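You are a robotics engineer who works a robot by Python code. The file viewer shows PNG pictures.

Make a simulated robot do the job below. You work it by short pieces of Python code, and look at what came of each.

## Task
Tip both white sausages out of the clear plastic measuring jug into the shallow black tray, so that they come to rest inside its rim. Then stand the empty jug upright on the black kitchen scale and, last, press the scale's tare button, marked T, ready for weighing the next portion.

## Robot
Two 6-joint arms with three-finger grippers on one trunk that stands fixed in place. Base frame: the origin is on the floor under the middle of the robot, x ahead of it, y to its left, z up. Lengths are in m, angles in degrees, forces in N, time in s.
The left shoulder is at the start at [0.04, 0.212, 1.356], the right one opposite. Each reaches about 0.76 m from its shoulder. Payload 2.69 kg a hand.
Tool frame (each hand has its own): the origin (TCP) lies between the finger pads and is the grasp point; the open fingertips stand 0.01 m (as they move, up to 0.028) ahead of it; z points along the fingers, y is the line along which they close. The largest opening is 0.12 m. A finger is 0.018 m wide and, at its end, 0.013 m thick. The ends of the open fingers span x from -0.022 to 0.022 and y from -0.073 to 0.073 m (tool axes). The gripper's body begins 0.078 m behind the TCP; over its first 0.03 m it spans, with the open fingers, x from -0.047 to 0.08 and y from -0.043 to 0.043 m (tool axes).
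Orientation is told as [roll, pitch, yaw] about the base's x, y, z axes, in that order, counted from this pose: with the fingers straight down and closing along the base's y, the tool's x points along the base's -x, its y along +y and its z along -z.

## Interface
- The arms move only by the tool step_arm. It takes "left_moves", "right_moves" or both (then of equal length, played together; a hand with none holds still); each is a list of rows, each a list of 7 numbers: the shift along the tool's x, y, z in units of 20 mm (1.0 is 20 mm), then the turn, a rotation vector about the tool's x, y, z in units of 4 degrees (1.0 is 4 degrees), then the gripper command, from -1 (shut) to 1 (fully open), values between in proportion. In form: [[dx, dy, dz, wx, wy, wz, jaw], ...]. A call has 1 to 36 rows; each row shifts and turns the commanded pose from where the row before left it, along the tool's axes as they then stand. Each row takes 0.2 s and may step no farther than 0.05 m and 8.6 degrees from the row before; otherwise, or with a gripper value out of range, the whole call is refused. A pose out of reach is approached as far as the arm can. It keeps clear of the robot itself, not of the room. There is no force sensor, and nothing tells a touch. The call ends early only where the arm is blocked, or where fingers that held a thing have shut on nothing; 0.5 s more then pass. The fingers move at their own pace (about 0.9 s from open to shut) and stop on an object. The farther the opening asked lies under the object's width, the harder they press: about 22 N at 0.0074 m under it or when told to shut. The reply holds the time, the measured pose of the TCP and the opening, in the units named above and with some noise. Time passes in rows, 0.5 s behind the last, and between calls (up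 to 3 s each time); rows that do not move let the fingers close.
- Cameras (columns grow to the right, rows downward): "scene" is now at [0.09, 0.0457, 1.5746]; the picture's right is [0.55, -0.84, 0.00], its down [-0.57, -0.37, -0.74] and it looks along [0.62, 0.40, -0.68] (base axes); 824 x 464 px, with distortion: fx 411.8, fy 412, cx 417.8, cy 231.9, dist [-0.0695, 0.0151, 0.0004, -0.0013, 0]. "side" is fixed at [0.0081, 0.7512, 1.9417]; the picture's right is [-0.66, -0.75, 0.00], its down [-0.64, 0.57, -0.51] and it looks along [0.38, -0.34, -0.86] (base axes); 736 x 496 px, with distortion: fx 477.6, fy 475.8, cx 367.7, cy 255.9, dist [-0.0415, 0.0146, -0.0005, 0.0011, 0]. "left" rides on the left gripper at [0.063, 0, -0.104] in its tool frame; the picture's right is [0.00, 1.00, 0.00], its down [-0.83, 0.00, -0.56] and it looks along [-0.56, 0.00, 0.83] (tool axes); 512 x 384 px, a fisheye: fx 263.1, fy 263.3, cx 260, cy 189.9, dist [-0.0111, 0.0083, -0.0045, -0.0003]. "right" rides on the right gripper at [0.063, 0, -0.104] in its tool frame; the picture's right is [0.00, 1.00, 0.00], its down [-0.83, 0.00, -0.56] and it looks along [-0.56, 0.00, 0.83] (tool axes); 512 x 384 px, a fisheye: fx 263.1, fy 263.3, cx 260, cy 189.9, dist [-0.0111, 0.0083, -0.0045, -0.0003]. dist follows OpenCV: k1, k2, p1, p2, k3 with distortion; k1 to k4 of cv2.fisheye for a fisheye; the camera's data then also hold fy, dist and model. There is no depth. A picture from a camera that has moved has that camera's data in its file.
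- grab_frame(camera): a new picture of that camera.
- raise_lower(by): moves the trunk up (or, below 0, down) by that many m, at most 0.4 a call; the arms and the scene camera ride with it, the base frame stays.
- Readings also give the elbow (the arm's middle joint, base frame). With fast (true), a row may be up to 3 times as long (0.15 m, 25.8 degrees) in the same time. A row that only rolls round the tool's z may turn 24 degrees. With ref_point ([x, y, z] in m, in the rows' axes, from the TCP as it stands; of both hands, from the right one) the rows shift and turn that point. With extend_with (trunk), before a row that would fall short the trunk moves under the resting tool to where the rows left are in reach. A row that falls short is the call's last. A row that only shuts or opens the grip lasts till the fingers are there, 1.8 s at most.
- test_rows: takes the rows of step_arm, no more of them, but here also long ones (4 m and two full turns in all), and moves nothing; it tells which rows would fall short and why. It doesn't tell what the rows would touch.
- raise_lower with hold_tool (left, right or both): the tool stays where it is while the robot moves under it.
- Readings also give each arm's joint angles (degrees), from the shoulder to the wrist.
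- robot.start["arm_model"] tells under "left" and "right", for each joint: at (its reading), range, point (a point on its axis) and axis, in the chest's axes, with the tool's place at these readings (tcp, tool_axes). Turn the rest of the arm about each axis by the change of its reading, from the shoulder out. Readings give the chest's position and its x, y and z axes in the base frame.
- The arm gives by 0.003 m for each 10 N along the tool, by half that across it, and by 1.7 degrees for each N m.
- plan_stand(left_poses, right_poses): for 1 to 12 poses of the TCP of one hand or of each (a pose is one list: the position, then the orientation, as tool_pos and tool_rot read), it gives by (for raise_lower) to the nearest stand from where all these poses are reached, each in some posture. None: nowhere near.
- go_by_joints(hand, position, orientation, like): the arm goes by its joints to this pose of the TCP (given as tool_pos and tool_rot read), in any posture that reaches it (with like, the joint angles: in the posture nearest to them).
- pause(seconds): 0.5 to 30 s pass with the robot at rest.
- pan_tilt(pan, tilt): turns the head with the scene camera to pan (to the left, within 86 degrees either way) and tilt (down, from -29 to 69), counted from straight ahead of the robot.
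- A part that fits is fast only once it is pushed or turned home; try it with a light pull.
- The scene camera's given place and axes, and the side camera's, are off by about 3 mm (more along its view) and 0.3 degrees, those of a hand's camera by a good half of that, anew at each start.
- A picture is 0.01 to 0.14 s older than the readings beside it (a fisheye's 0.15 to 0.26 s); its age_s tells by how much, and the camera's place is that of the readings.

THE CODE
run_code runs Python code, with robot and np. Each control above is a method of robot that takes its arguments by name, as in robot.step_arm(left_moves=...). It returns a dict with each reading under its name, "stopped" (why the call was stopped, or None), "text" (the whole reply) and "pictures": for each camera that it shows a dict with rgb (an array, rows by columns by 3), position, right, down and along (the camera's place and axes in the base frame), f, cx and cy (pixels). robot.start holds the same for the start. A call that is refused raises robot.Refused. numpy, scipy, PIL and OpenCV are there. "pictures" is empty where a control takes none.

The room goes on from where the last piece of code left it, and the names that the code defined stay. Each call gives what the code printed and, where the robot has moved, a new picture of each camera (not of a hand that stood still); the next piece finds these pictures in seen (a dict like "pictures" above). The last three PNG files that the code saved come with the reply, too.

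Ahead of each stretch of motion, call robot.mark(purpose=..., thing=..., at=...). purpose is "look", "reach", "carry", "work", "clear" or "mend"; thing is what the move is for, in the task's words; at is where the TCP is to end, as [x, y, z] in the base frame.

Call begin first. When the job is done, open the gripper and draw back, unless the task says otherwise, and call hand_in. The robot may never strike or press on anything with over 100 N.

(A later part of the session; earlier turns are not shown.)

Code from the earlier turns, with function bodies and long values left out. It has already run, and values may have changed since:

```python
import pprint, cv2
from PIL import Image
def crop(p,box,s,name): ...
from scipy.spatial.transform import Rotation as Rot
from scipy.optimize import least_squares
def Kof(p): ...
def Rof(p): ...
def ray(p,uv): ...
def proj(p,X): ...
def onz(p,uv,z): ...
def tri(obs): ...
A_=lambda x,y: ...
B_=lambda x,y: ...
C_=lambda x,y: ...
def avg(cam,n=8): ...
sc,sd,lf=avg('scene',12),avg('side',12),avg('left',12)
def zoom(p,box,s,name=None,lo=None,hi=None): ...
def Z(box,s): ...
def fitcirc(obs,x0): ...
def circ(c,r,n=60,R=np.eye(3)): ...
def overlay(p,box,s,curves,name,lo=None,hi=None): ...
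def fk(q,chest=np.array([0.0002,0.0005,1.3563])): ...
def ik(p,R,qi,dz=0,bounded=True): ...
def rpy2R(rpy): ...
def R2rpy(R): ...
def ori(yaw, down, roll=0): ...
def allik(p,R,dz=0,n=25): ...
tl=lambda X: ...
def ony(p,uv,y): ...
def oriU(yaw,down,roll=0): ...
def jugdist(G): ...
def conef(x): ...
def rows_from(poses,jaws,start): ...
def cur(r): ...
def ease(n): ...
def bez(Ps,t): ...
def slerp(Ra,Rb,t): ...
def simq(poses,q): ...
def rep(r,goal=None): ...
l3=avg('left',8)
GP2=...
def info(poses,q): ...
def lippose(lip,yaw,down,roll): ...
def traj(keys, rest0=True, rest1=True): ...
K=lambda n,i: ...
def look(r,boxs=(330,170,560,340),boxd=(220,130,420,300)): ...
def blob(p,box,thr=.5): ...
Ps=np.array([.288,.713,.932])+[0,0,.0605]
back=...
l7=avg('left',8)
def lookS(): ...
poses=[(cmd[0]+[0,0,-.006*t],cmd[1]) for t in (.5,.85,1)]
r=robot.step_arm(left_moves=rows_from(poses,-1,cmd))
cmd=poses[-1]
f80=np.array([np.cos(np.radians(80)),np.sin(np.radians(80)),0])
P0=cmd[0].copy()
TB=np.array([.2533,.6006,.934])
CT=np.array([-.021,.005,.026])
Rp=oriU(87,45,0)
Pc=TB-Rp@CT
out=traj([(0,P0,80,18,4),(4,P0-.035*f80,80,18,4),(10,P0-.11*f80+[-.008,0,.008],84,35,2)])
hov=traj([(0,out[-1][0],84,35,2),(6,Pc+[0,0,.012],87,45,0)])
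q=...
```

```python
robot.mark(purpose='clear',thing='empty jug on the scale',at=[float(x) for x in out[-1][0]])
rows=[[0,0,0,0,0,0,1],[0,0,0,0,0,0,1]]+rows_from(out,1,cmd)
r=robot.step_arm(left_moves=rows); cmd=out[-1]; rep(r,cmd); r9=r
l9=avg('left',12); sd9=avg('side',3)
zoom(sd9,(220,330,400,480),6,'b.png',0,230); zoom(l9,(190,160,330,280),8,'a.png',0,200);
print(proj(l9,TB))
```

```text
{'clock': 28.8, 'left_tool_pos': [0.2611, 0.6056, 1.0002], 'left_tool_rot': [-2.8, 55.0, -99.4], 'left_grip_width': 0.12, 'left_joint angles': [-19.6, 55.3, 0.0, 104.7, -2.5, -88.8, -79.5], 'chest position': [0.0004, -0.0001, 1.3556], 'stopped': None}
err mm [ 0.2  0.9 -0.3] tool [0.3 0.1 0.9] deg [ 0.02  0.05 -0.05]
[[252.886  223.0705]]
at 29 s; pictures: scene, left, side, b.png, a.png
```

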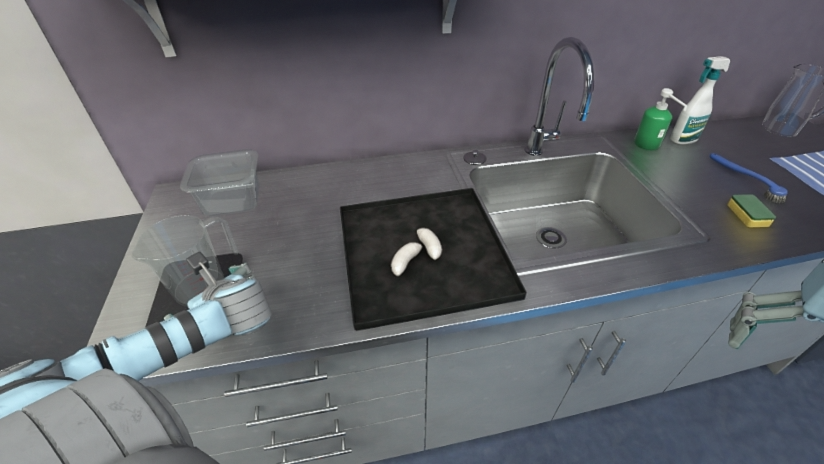

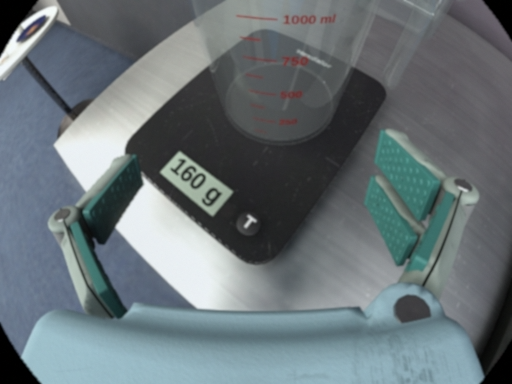

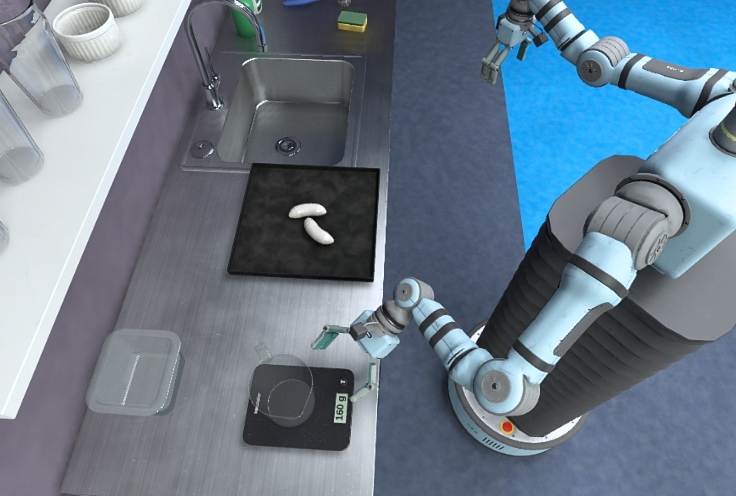

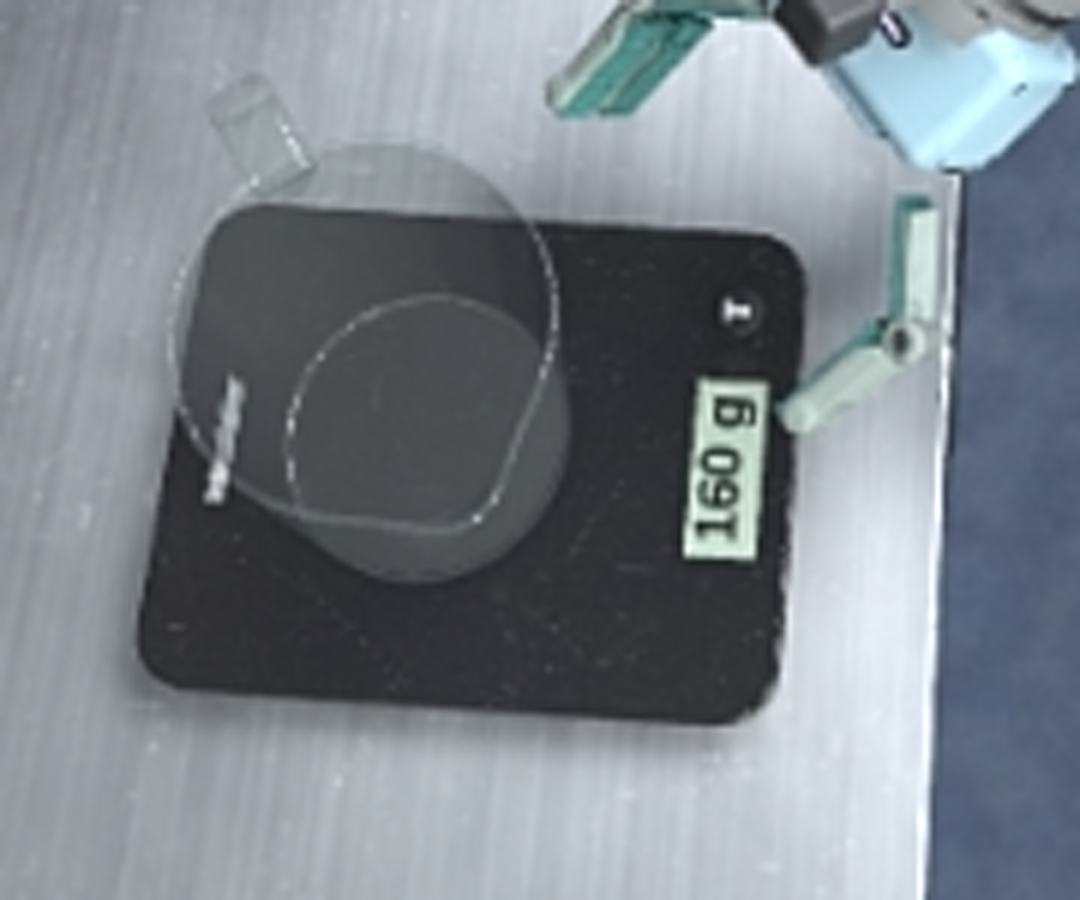

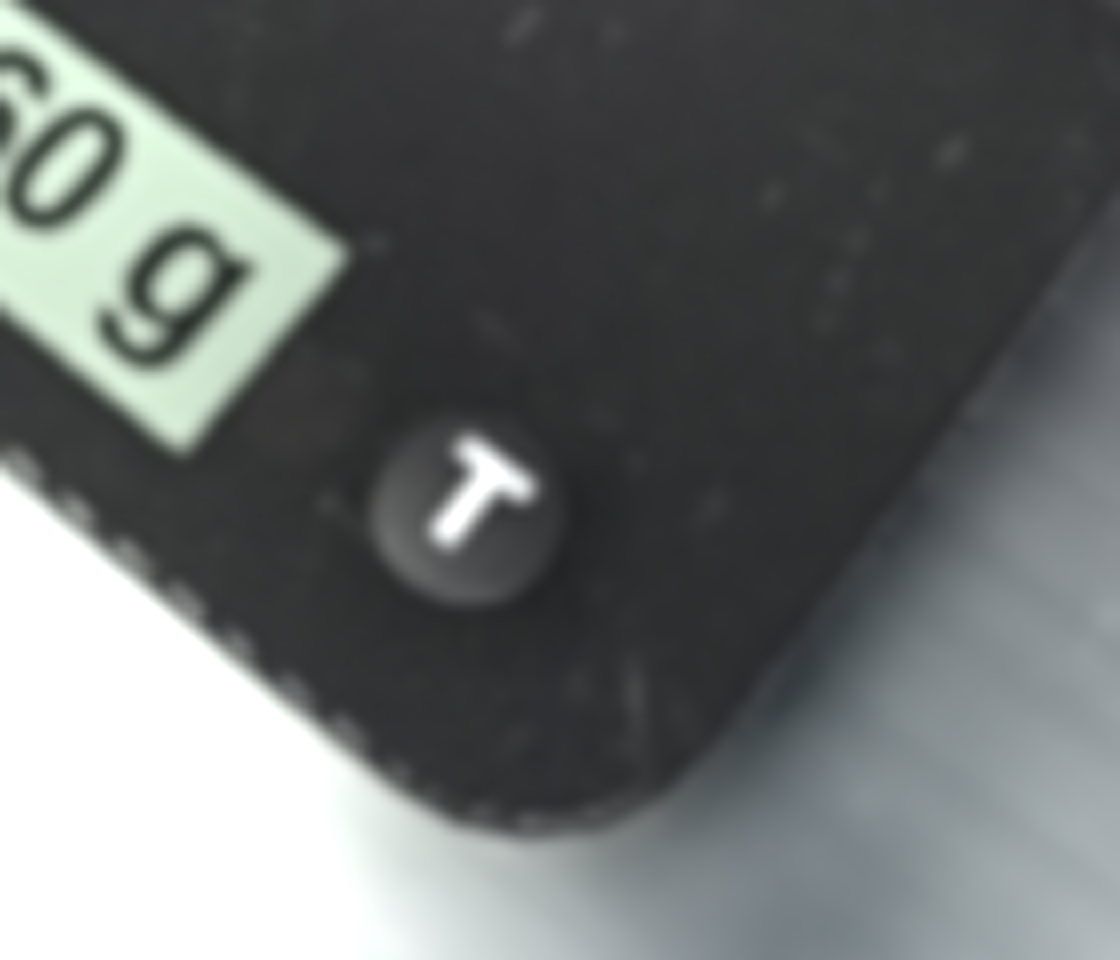

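```python
uvT=Z((190,160),8)(468,508)
print(onz(l9,uvT,.934), tri([(l9,uvT),(sc,A_(436,926)),(sd,B_(768,760))]), tri([(l9,Z((190,160),8)(354,254)),(sc,A_(376,912)),(sd,B_(733,815))]))
TB=onz(l9,uvT,.934); Pc=TB-Rp@CT; print(Pc)
hov=traj([(0,cmd[0],84,35,2),(7,Pc+[0,0,.013],87,45,0)])
robot.mark(purpose='reach',thing="the scale's tare button, marked T",at=[float(x) for x in Pc])
r=robot.step_arm(left_moves=rows_from(hov,[.5,0,-.5,-1,-1,-1,-1],cmd)); cmd=hov[-1]; rep(r,cmd); r10=r
l10=avg('left',12); sd10=avg('side',3)
p,R=cur(r)
tips=np.array([[x,y,.028] for x in(-.022,-.004,.004,.022) for y in(0,.013)]+[[x,y,.028] for x in(-.009,.009) for y in(0,-.013)])
overlay(sd10,(310,340,390,420),12,[p+tips@R.T,TB[None]],'b.png',0,230); overlay(l10,(190,100,330,270),6,[p+tips@R.T,TB[None]],'a.png',0,200)
```

```text
[0.25   0.6011 0.934 ] (array([0.2527, 0.6012, 0.9348]), [array([ 3.8, -1. ]), array([-0.4, -0.2]), array([1.1, 0.5])]) (array([0.2446, 0.6271, 0.9331]), [array([ 3.2, -1.2]), array([-0.2, -0.3]), array([1.2, 0.6])])
[0.2448 0.5978 0.9672]
{'clock': 30.5, 'left_tool_pos': [0.2463, 0.5972, 0.9806], 'left_tool_rot': [0.1, 45.0, -92.8], 'left_grip_width': 0.0, 'left_joint angles': [-22.3, 60.8, 0.0, 103.8, 12.4, -85.8, -72.6], 'chest position': [0.0005, 0.0, 1.3556], 'stopped': None}
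err mm [ 1.5 -0.6  0.4] tool [-0.1  1.5 -0.6] deg [ 0.04  0.   -0.14]
at 31 s; pictures: scene, left, side, b.png, a.png
```

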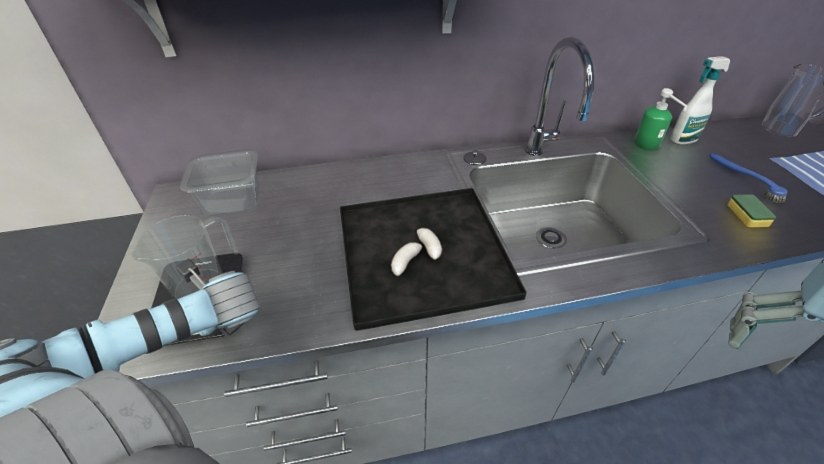

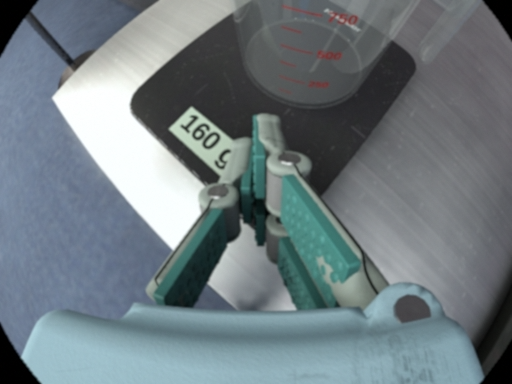

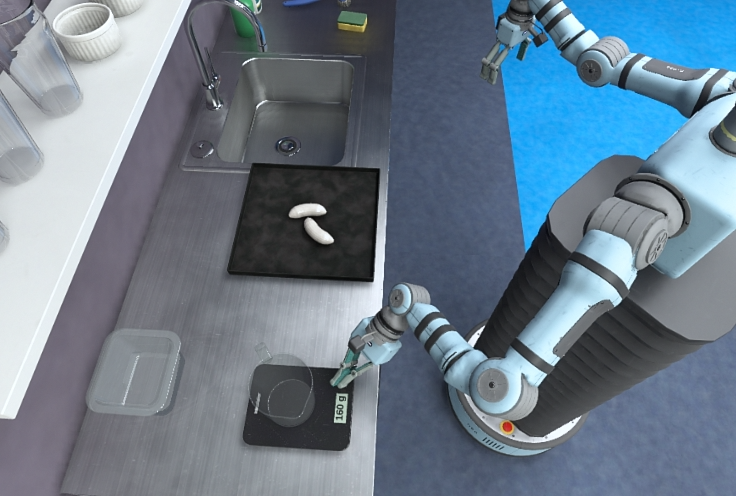

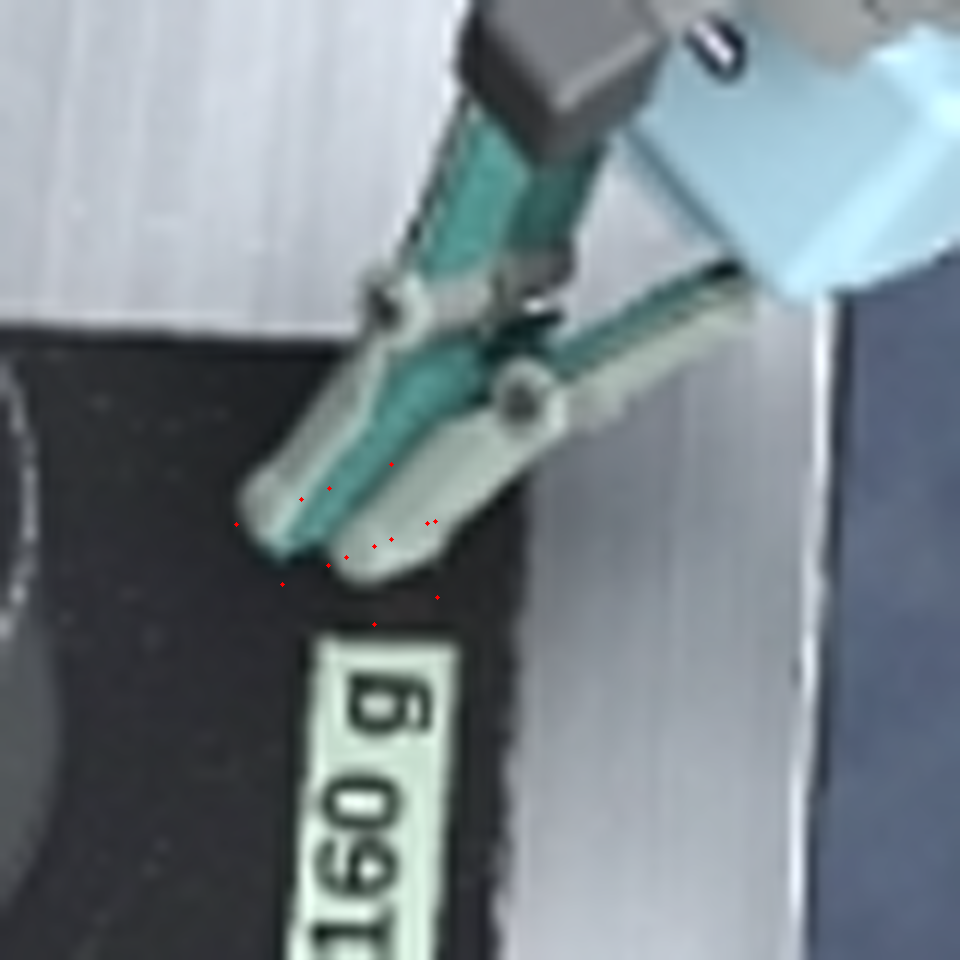

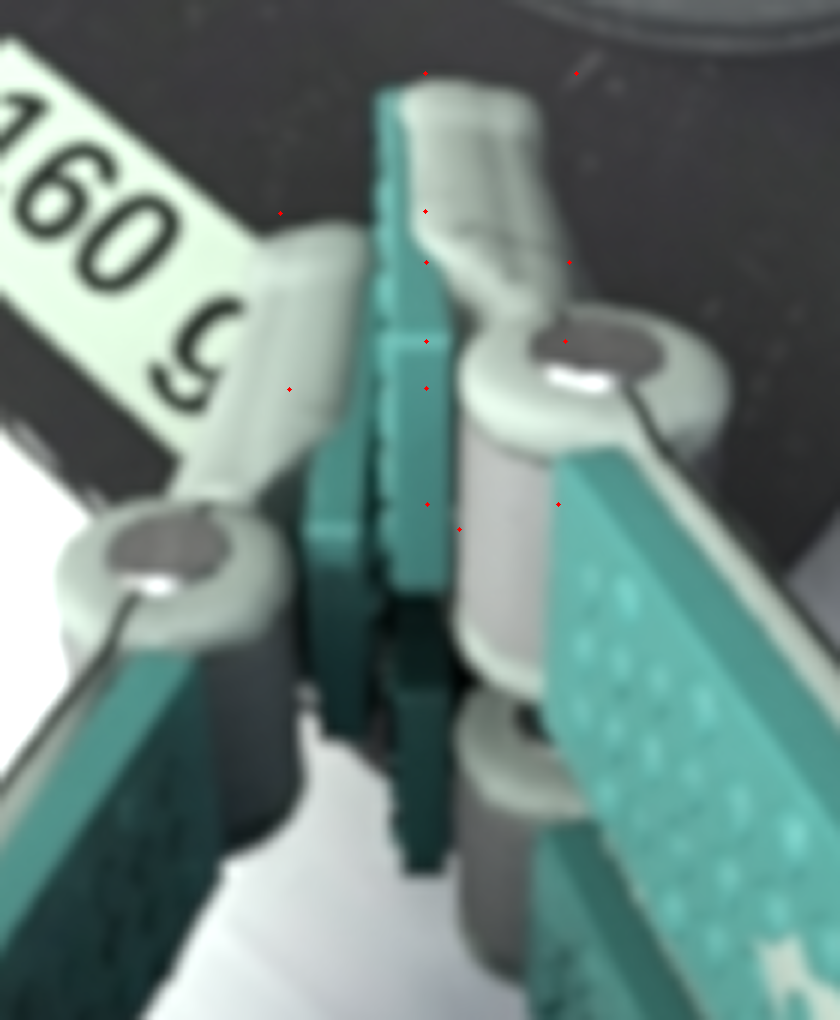

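```python
poses=[(cmd[0]+[0,0,-d],cmd[1]) for d in (.005,.010,.0135,.016)]
robot.mark(purpose='work',thing="the scale's tare button, marked T",at=[float(x) for x in poses[-1][0]])
r=robot.step_arm(left_moves=rows_from(poses,-1,cmd)); cmd=poses[-1]; rep(r,cmd); r11=r
l11=avg('left',12); sd11=avg('side',3)
zoom(sd11,(310,340,390,420),10,'b.png',0,230); zoom(l11,(130,70,330,270),5,'a.png',0,220);
```

```text
{'clock': 31.6, 'left_tool_pos': [0.2466, 0.5977, 0.9653], 'left_tool_rot': [0.1, 45.0, -92.8], 'left_grip_width': 0.0, 'left_joint angles': [-20.5, 56.7, 0.0, 100.9, 9.0, -84.4, -75.3], 'chest position': [0.0004, -0.0001, 1.3556], 'stopped': None}
err mm [ 1.8 -0.1  1.1] tool [ 0.8  1.8 -0.8] deg [ 0.04  0.   -0.14]
at 32 s; pictures: scene, left, side, b.png, a.png
```

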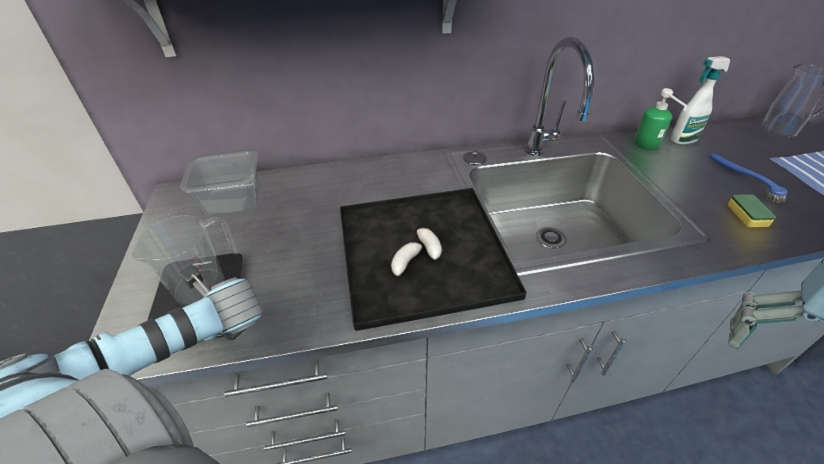

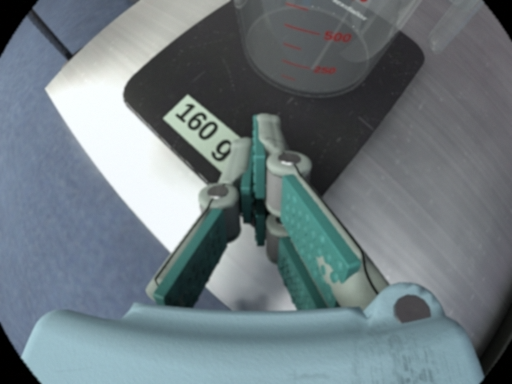

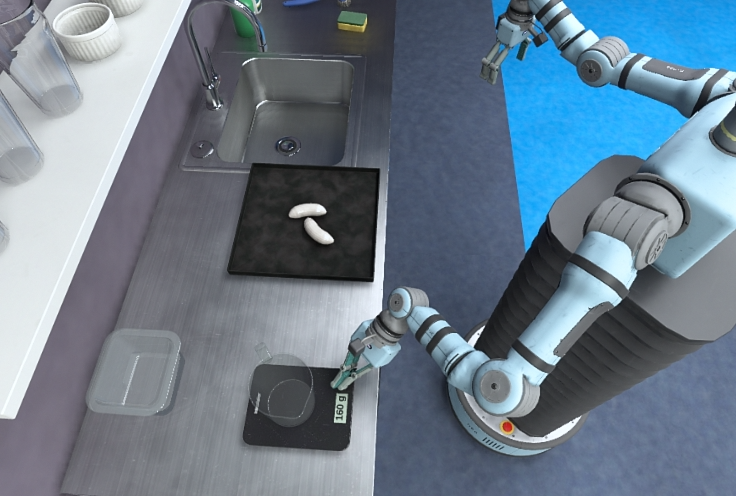

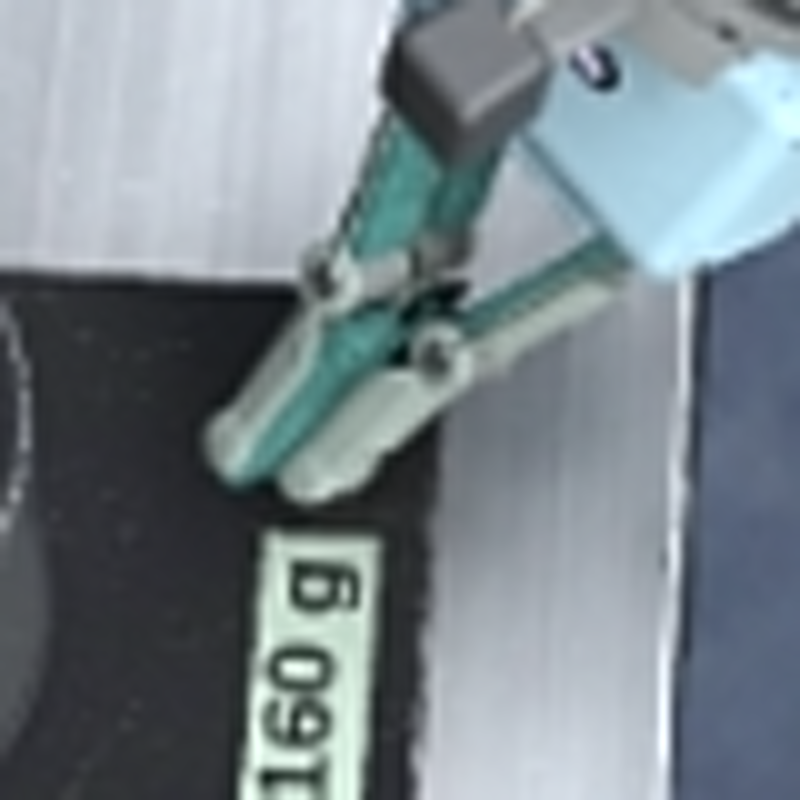

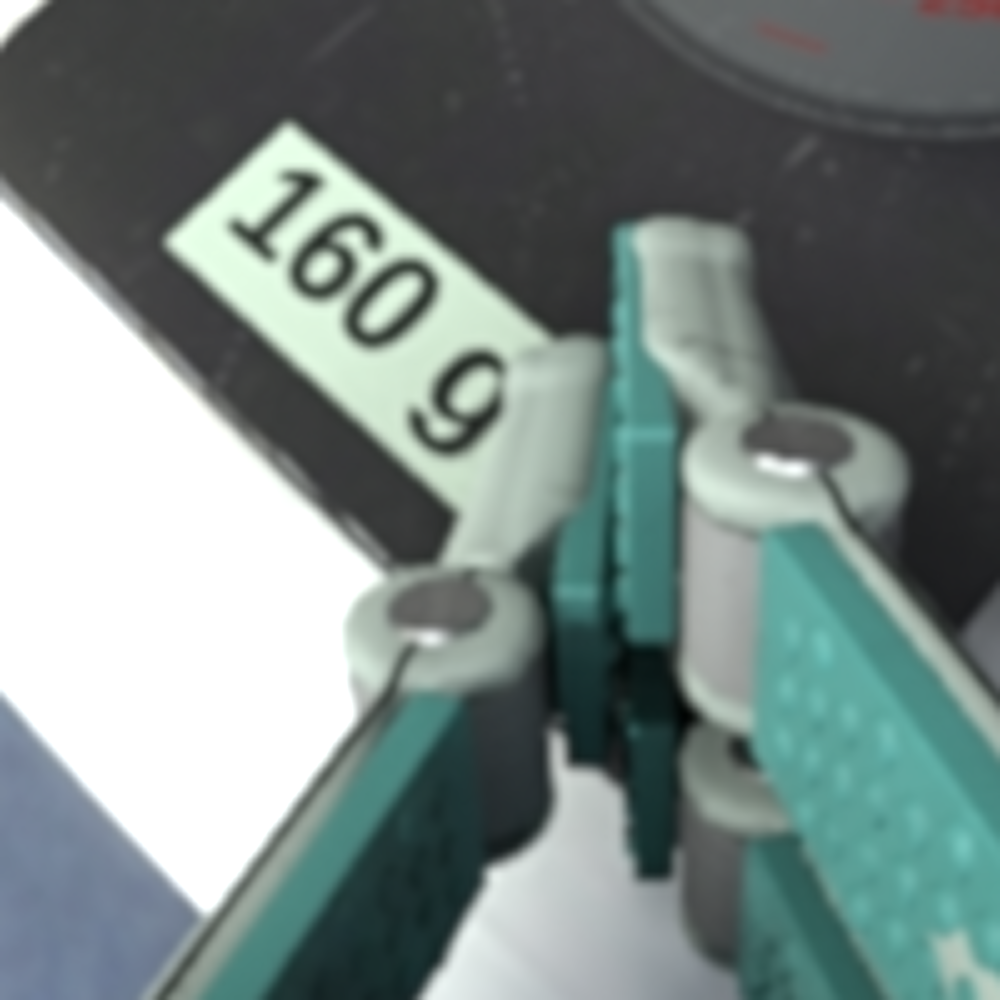

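```python
def ortho(p,z,x0=.13,y0=.56,w=.2,h=.17,s=.00025):
    xs=x0+np.arange(int(w/s))*s;ys=y0+h-np.arange(int(h/s))*s;X,Y=np.meshgrid(xs,ys)
    uv=proj(p,np.stack([X.ravel(),Y.ravel(),np.full(X.size,z)],1)).reshape(*X.shape,2).astype(np.float32)
    return cv2.remap(p['f64'].astype(np.float32),uv[...,0],uv[...,1],cv2.INTER_CUBIC)
def edge(p,z,a,d,L=.006):
    t=np.linspace(-L,L,121);X=np.array([*a,z])+t[:,None]*np.array([*d,0]);uv=proj(p,X).astype(np.float32)
    g=cv2.remap(p['f64'].mean(2).astype(np.float32),uv[None,:,0],uv[None,:,1],cv2.INTER_CUBIC)[0];dg=np.abs(np.gradient(g));w=np.clip(dg-.5*dg.max(),0,None)
    return np.dot(a,d)+(w*t).sum()/w.sum()
uu=np.array([.7071,-.7071]);vv=np.array([.7071,.7071]);dc=np.array([.2135,.6395])
for nm,p in [('side',sd),('scene',sc),('l9',l9),('l10',l10),('l11',l11)]:
    z=.932
    dl=np.mean([edge(p,z,dc-.031*uu+k*vv,uu,.004) for k in(-.009,-.008,.009)]);dr=np.mean([edge(p,z,dc+.031*uu+k*vv,uu,.004) for k in(-.009,.008,.009)])
    sl=np.mean([edge(p,z,dc-.084*uu+k*vv,uu) for k in(.02,.03,.04,.05)]);sr=np.mean([edge(p,z,dc+.084*uu+k*vv,uu) for k in(.05,.06,.07,.08)])
    print(nm,p['position'],'disp',round(dl,4),round(dr-dl,4),'scale',round(sl,4),round(sr,4),round(sr-sl,4))
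Image.fromarray(np.clip(np.hstack([ortho(l9,.932),ortho(l11,.932)]),0,255).astype(np.uint8)).save('a.png')
print(fk(r11['left_joint angles'],np.array(r11['chest position']))[0],fk(r10['left_joint angles'],np.array(r10['chest position']))[0])
```

```text
side [0.0081 0.7512 1.9417] disp -0.3295 0.0596 scale -0.3842 -0.2157 0.1685
scene [0.09   0.0457 1.5746] disp -0.3303 0.0601 scale -0.3831 -0.2158 0.1673
l9 [0.2579 0.555  1.1121] disp -0.3323 0.0599 scale -0.3834 -0.2186 0.1648
l10 [0.2446 0.5675 1.0976] disp -0.33 0.0609 scale -0.3802 -0.2188 0.1615
l11 [0.2428 0.5683 1.0825] disp -0.3321 0.0612 scale -0.3826 -0.2206 0.162
[0.2457 0.5974 0.9646] [0.2462 0.5972 0.9801]
at 32 s; pictures: a.png
```

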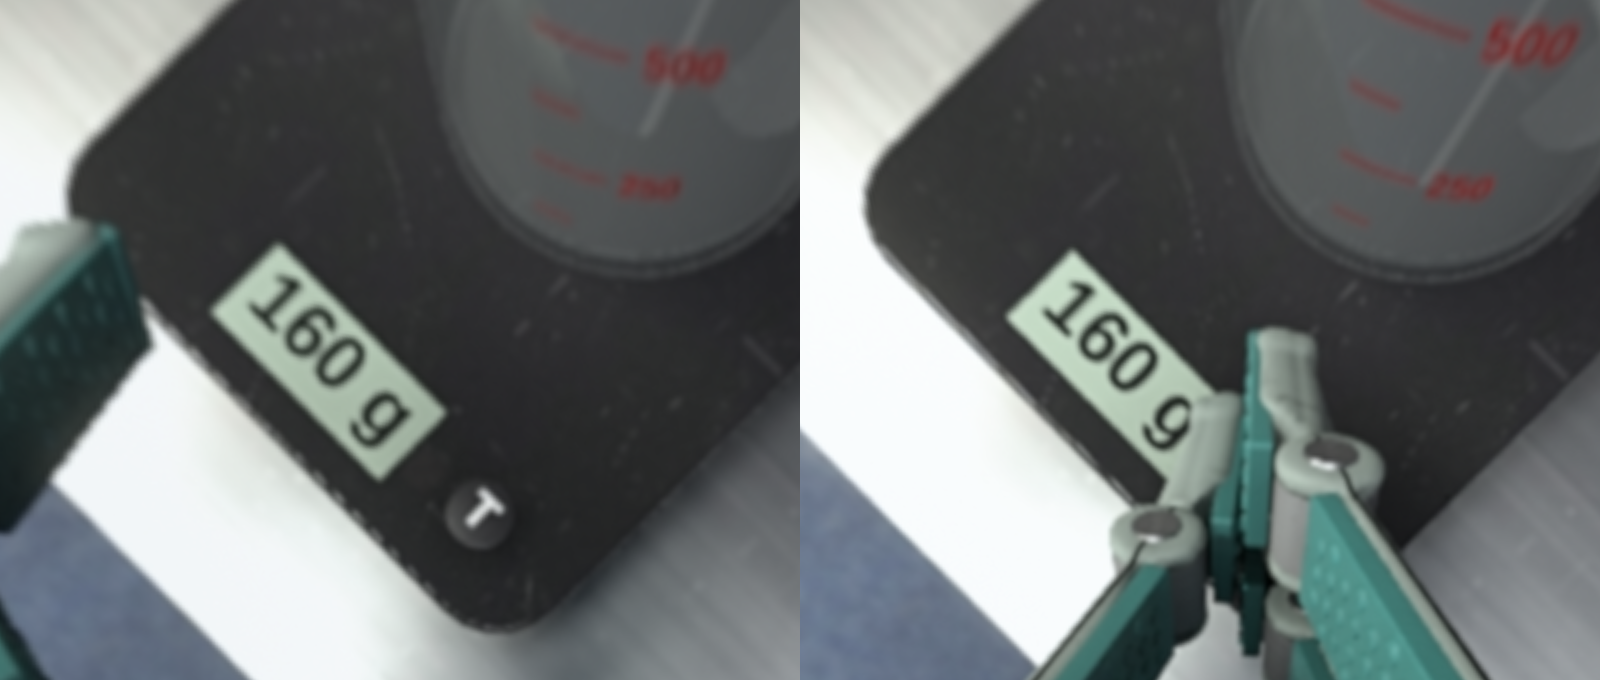

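```python
poses=[(cmd[0]+[-.0003*k,0,-d],cmd[1]) for k,d in ((1,.0018),(2,.003))]
robot.mark(purpose='work',thing="the scale's tare button, marked T",at=[float(x) for x in poses[-1][0]])
r=robot.step_arm(left_moves=rows_from(poses,-1,cmd)); cmd=poses[-1]; rep(r,cmd); r12=r
l12=avg('left',12); sd12=avg('side',3)
zoom(sd12,(310,340,390,420),10,'b.png',0,230); zoom(l12,(130,70,330,270),5,'a.png',0,220);
print(fk(r12['left_joint angles'],np.array(r12['chest position']))[0])
```

```text
{'clock': 32.2, 'left_tool_pos': [0.2458, 0.5973, 0.9637], 'left_tool_rot': [0.1, 45.1, -92.9], 'left_grip_width': 0.0, 'left_joint angles': [-20.2, 56.2, 0.0, 100.4, 8.5, -84.1, -75.7], 'chest position': [0.0008, -0.0002, 1.3561], 'stopped': None}
err mm [ 1.6 -0.5  2.5] tool [ 1.5  1.6 -2. ] deg [-0.03  0.1  -0.07]
[0.2466 0.5979 0.9634]
at 32 s; pictures: scene, side, b.png, a.png
```

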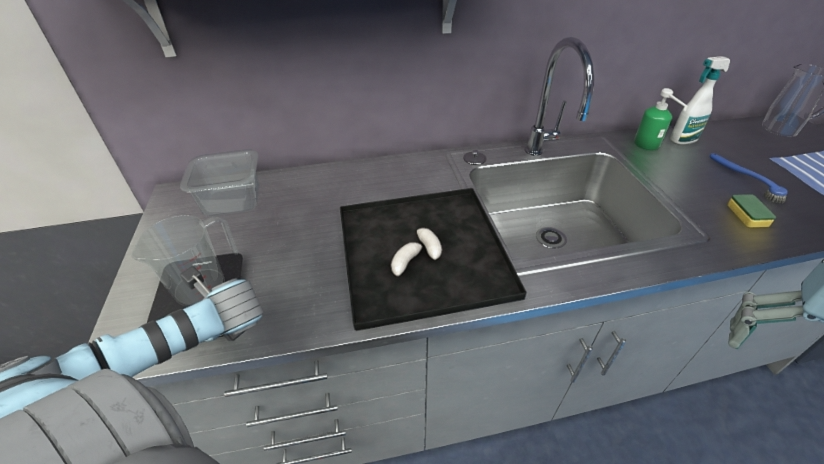

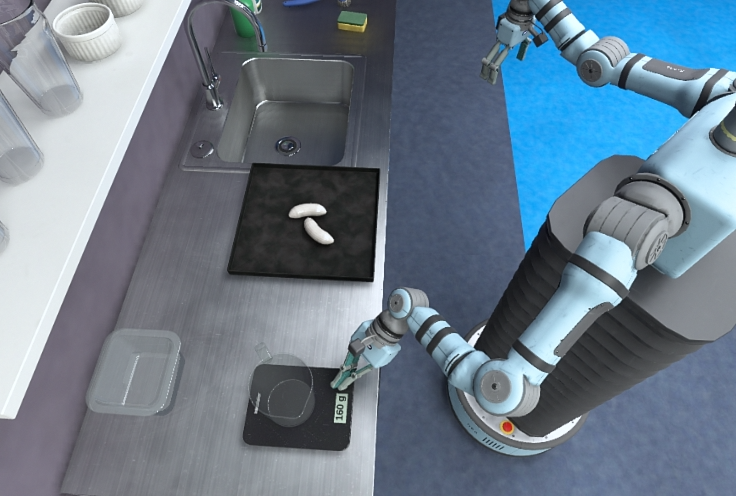

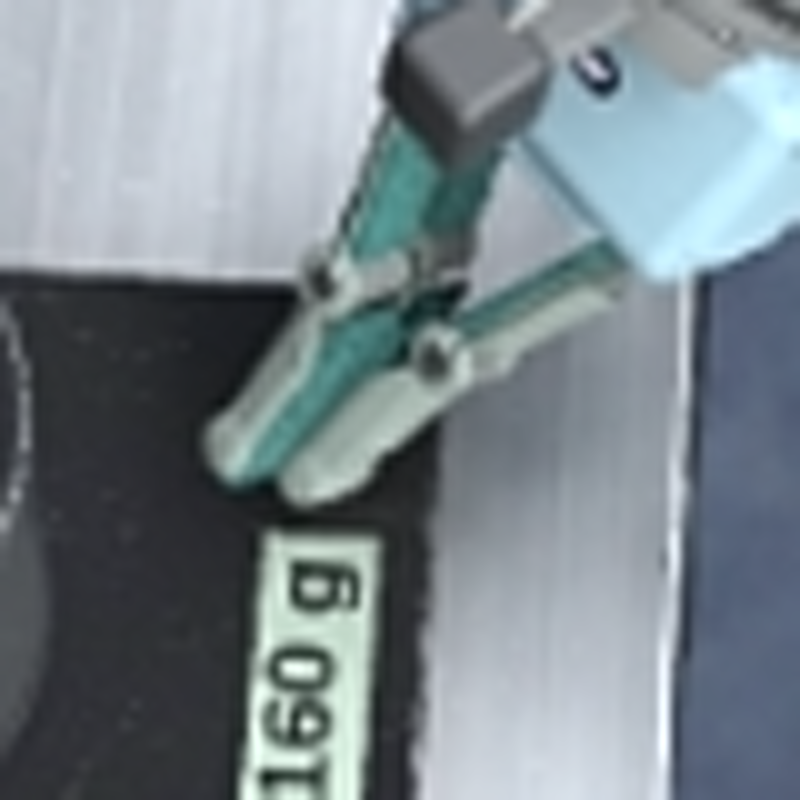

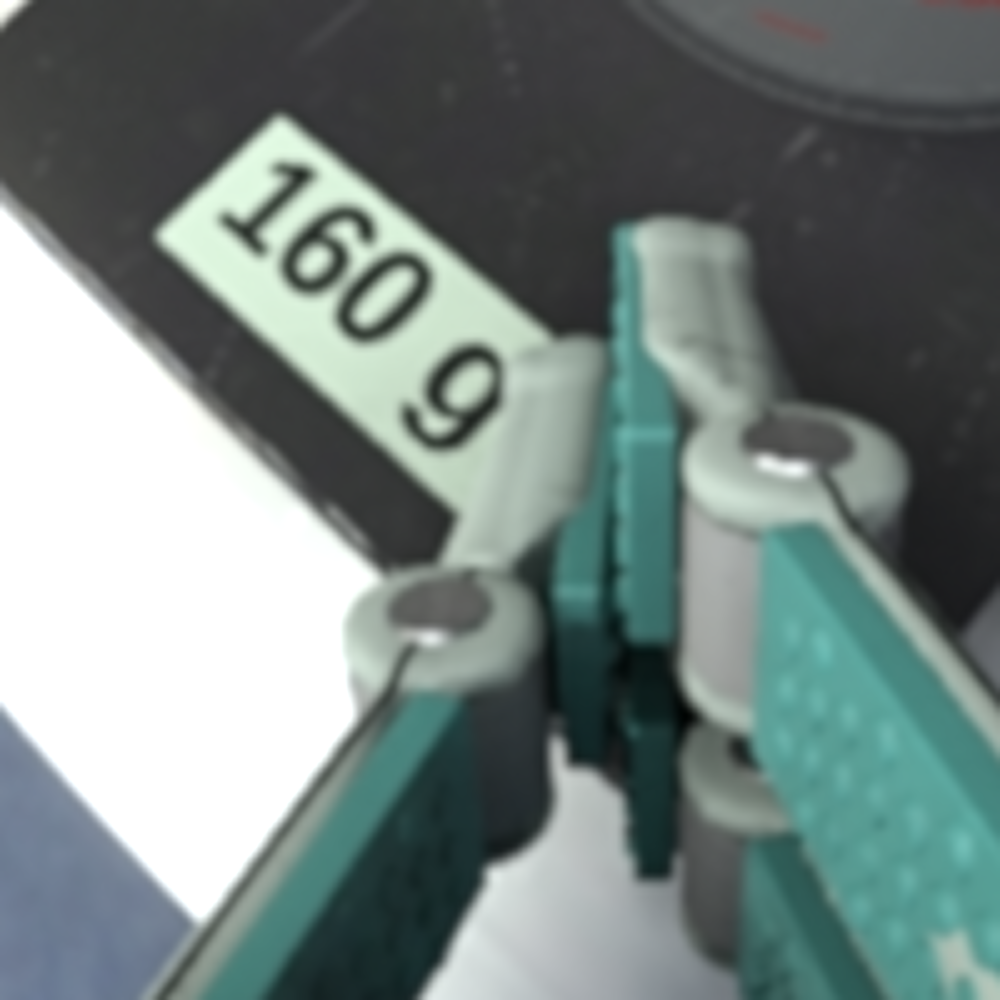

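```python
from scipy.ndimage import map_coordinates, gaussian_filter
def reg(pa,pb,z=.929):
    # motion of the camera from pa to pb, by the scale's top face
    U,V=np.meshgrid(np.arange(-.09,.09,.001),np.arange(-.02,.075,.001));X=np.c_[dc+U.ravel()[:,None]*uu+V.ravel()[:,None]*vv,np.full(U.size,z)]
    uv=proj(pa,X);ok=~((uv[:,0]>212)&(uv[:,0]<325)&(uv[:,1]>100))&~((uv[:,0]>185)&(uv[:,0]<335)&(uv[:,1]>170))&(np.linalg.norm(X[:,:2]-[.288,.712],axis=1)>.062)&(uv[:,1]>25)
    X=X[ok];uv=uv[ok];ga=gaussian_filter(pa['f64'].mean(2),.7);gb=gaussian_filter(pb['f64'].mean(2),.7);a=map_coordinates(ga,uv.T[::-1],order=1)
    def f(x):
        q=dict(pa);q['position']=pa['position']+x[:3]/1000;Rr=Rot.from_rotvec(np.radians(x[3:6])).as_matrix()
        for k in('right','down','along'):q[k]=Rr@pa[k]
        return np.r_[map_coordinates(gb,proj(q,X).T[::-1],order=1)*x[6]+x[7]-a,x[3:6]*100]
    s=least_squares(f,np.r_[(pb['position']-pa['position'])*1000,0.01,0.01,0.01,1,0],loss='soft_l1',f_scale=3);return s.x.round(2),s.fun.std().round(2)
print(reg(l10,l11));print(reg(l11,l12))
```

```text
(array([ -0.5 ,   0.88, -13.88,  -0.66,  -0.13,   0.37,   1.  ,  -2.4 ]), np.float64(2.39))
(array([-0.15,  0.25, -2.77,  0.03, -0.16, -0.11,  1.03,  0.22]), np.float64(1.14))
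at 32 s; pictures: none, as the robot has not moved
```

```python
poses=[(cmd[0]+[0,0,-d],cmd[1]) for d in (.0014,.002)]
robot.mark(purpose='work',thing="the scale's tare button, marked T",at=[float(x) for x in poses[-1][0]])
r=robot.step_arm(left_moves=rows_from(poses,-1,cmd)); cmd=poses[-1]; rep(r,cmd); r13=r
l13=avg('left',12); sd13=avg('side',3)
zoom(sd13,(310,340,390,420),10,'b.png',0,230); zoom(l13,(130,70,330,270),5,'a.png',0,220);
print(fk(r13['left_joint angles'],np.array(r13['chest position']))[0], reg(l12,l13))
```

```text
{'clock': 32.7, 'left_tool_pos': [0.2462, 0.5988, 0.9626], 'left_tool_rot': [0.2, 45.1, -92.8], 'left_grip_width': 0.0, 'left_joint angles': [-20.2, 56.0, 0.0, 100.1, 8.3, -83.7, -75.7], 'chest position': [-0.0003, -0.0006, 1.3558], 'stopped': None}
err mm [2.  1.  3.4] tool [ 3.2  2.  -1.6] deg [-0.06  0.1  -0.14]
[0.2455 0.598  0.9616] (array([ 0.07,  0.13, -1.59, -0.03,  0.  , -0.01,  0.98, -0.44]), np.float64(0.95))
at 33 s; pictures: scene, side, b.png, a.png
```

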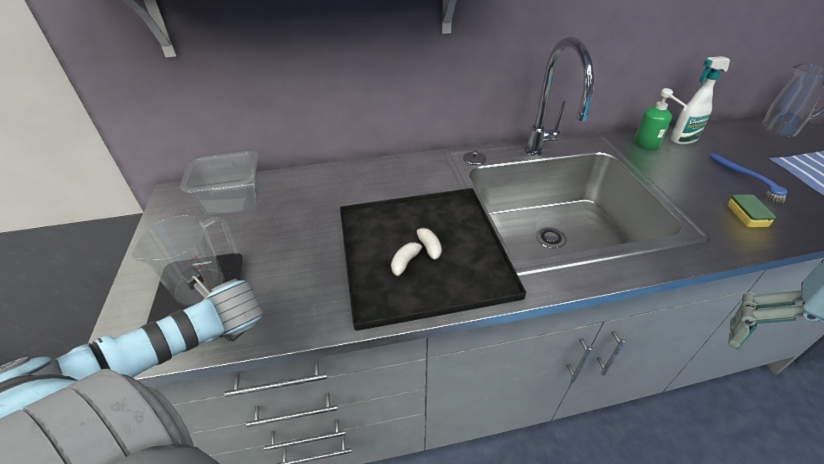

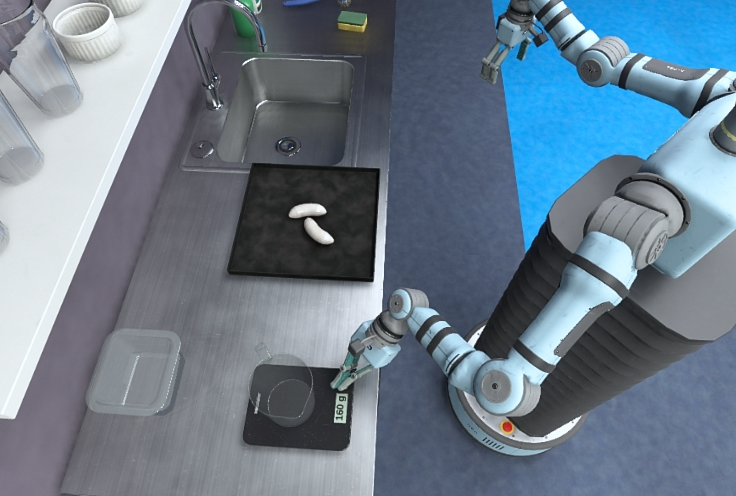

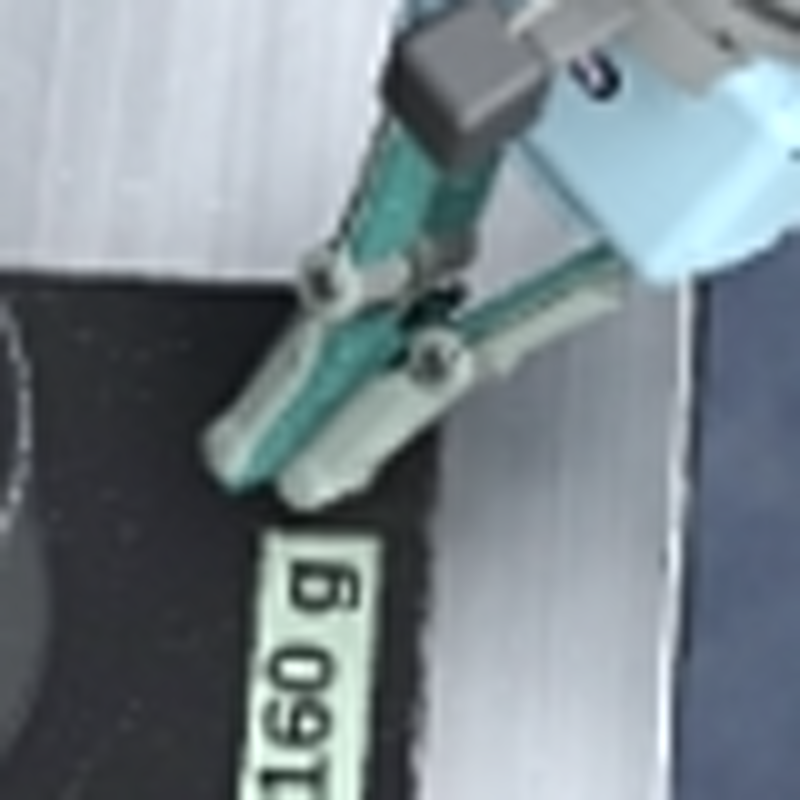

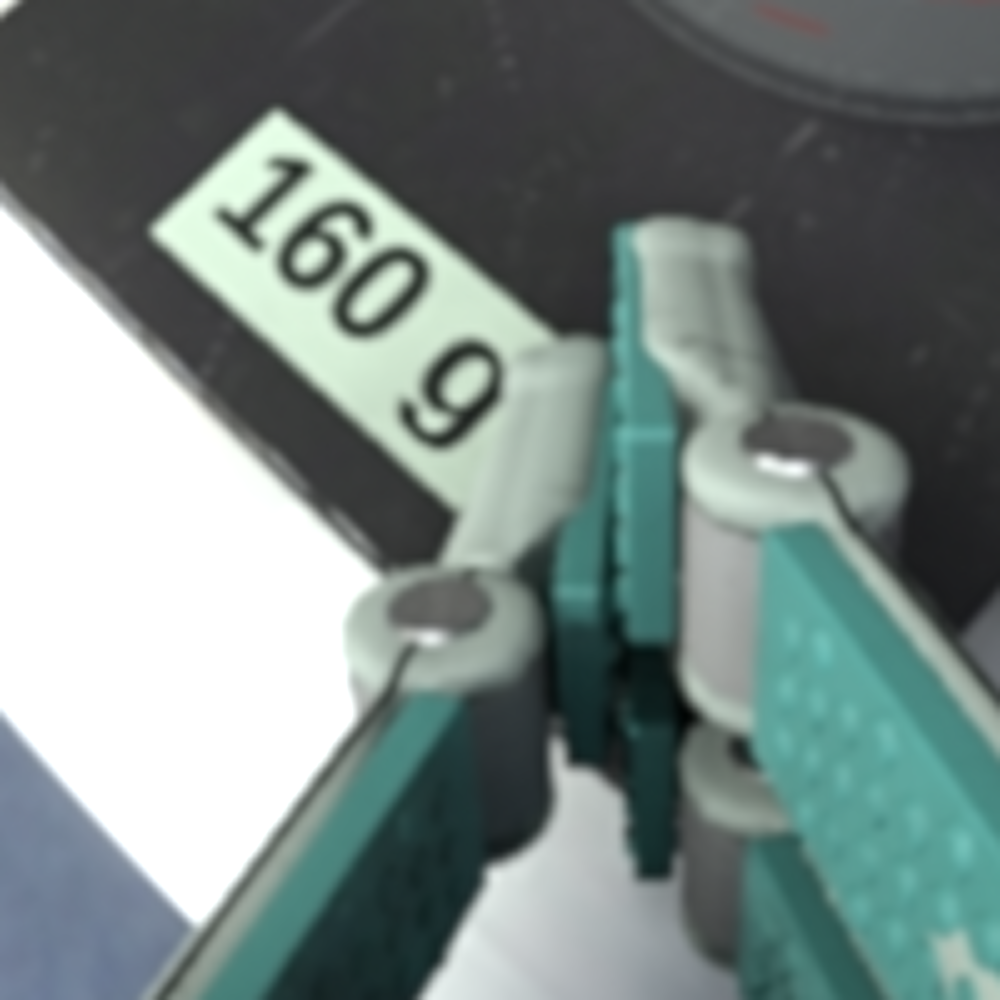

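```python
Ppress=cmd[0].copy()
poses=[(cmd[0]+[0,0,d],cmd[1]) for d in (.004,.012,.02,.024)]
robot.mark(purpose='clear',thing="the scale's tare button, marked T",at=[float(x) for x in poses[-1][0]])
r=robot.step_arm(left_moves=rows_from(poses,-1,cmd)); cmd=poses[-1]; rep(r,cmd); r14=r
l14=avg('left',12); sd14=avg('side',3)
zoom(sd14,(220,330,400,480),6,'b.png',0,230);
```

```text
{'clock': 33.8, 'left_tool_pos': [0.2445, 0.597, 0.9837], 'left_tool_rot': [0.2, 45.0, -92.8], 'left_grip_width': 0.0, 'left_joint angles': [-23.6, 62.5, 0.0, 104.8, 13.7, -85.8, -71.0], 'chest position': [0.0009, -0.0008, 1.3562], 'stopped': None}
err mm [ 0.3 -0.8  0.5] tool [-0.2  0.4 -0.9] deg [-0.06  0.   -0.14]
at 34 s; pictures: scene, left, side, b.png
```

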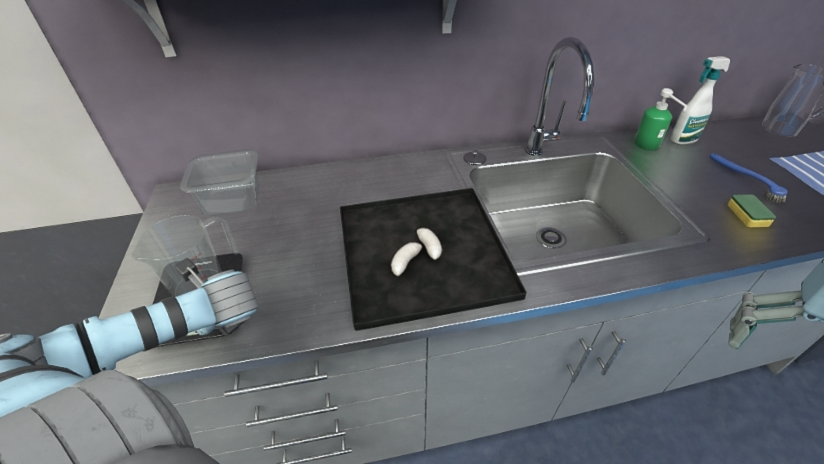

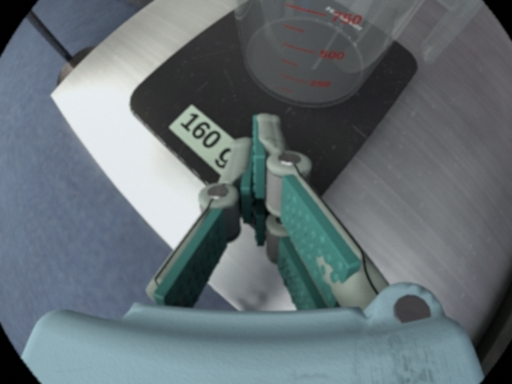

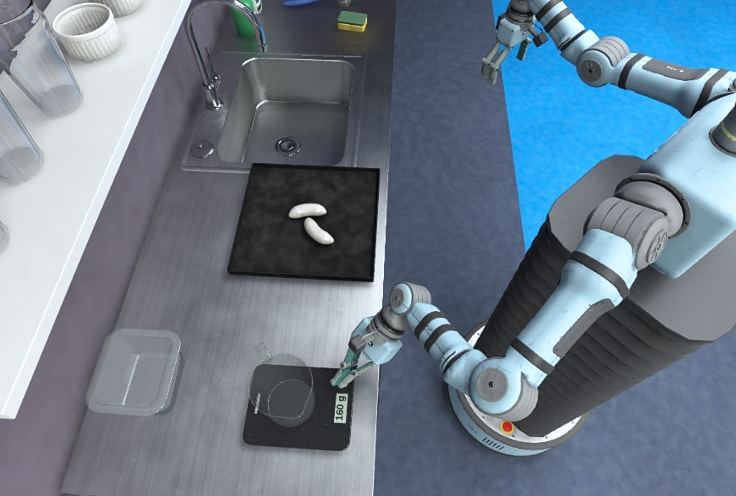

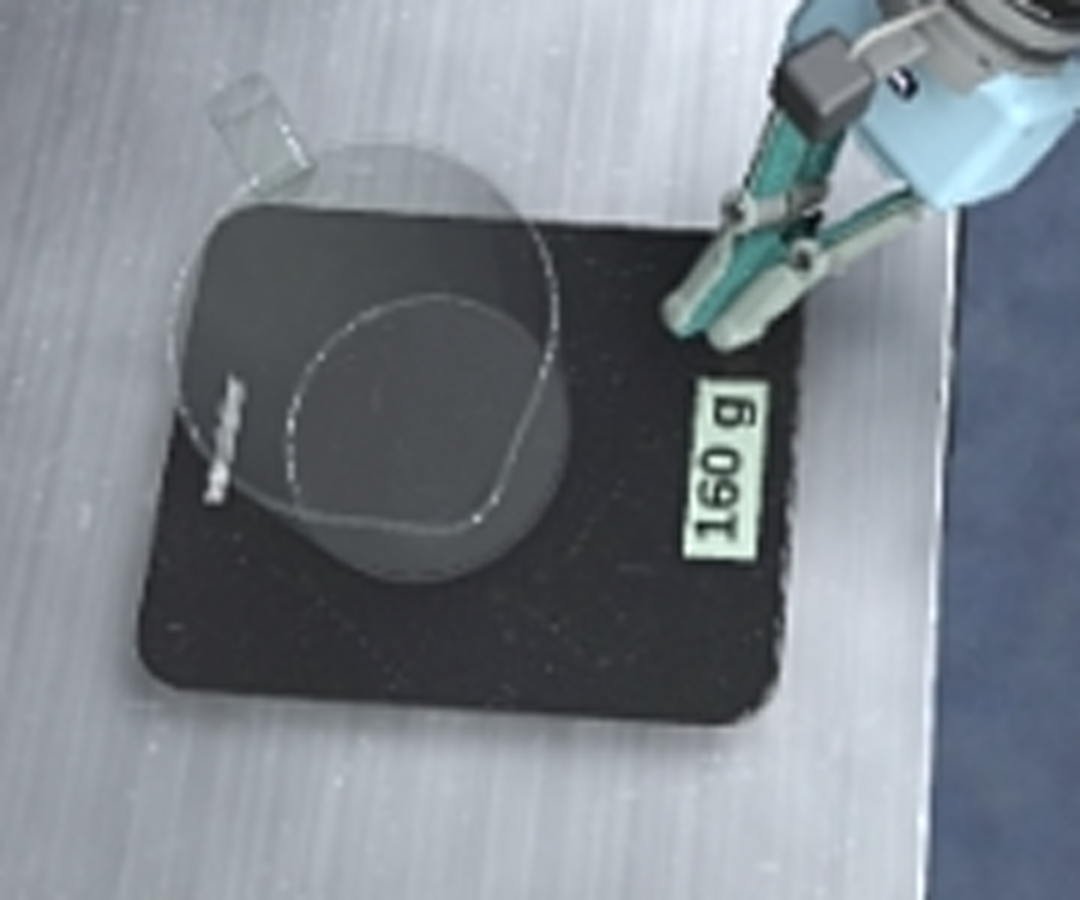

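```python
r=robot.pause(seconds=1.5); rep(r,cmd); r15=r
l15=avg('left',12); sd15=avg('side',3); sc15=avg('scene',3)
zoom(sd15,(220,330,400,480),6,'b.png',0,230);
print(reg(l14,l15),reg(l10,l15))
```

```text
{'clock': 35.3, 'left_tool_pos': [0.2448, 0.5972, 0.9837], 'left_tool_rot': [0.1, 45.0, -92.8], 'left_grip_width': 0.0, 'left_joint angles': [-23.4, 62.4, 0.0, 104.7, 13.6, -85.9, -71.2], 'chest position': [0.0009, -0.0008, 1.3561], 'stopped': None}
err mm [ 0.6 -0.6  0.5] tool [-0.1  0.6 -0.7] deg [ 0.04  0.   -0.14]
(array([ 0.6 , -1.43,  2.9 ,  0.21,  0.42,  0.19,  1.02,  0.71]), np.float64(14.19)) (array([-0.9 ,  0.72,  2.6 , -0.62,  0.04,  0.35,  1.01,  1.43]), np.float64(13.27))
at 35 s; pictures: scene, side, b.png
```

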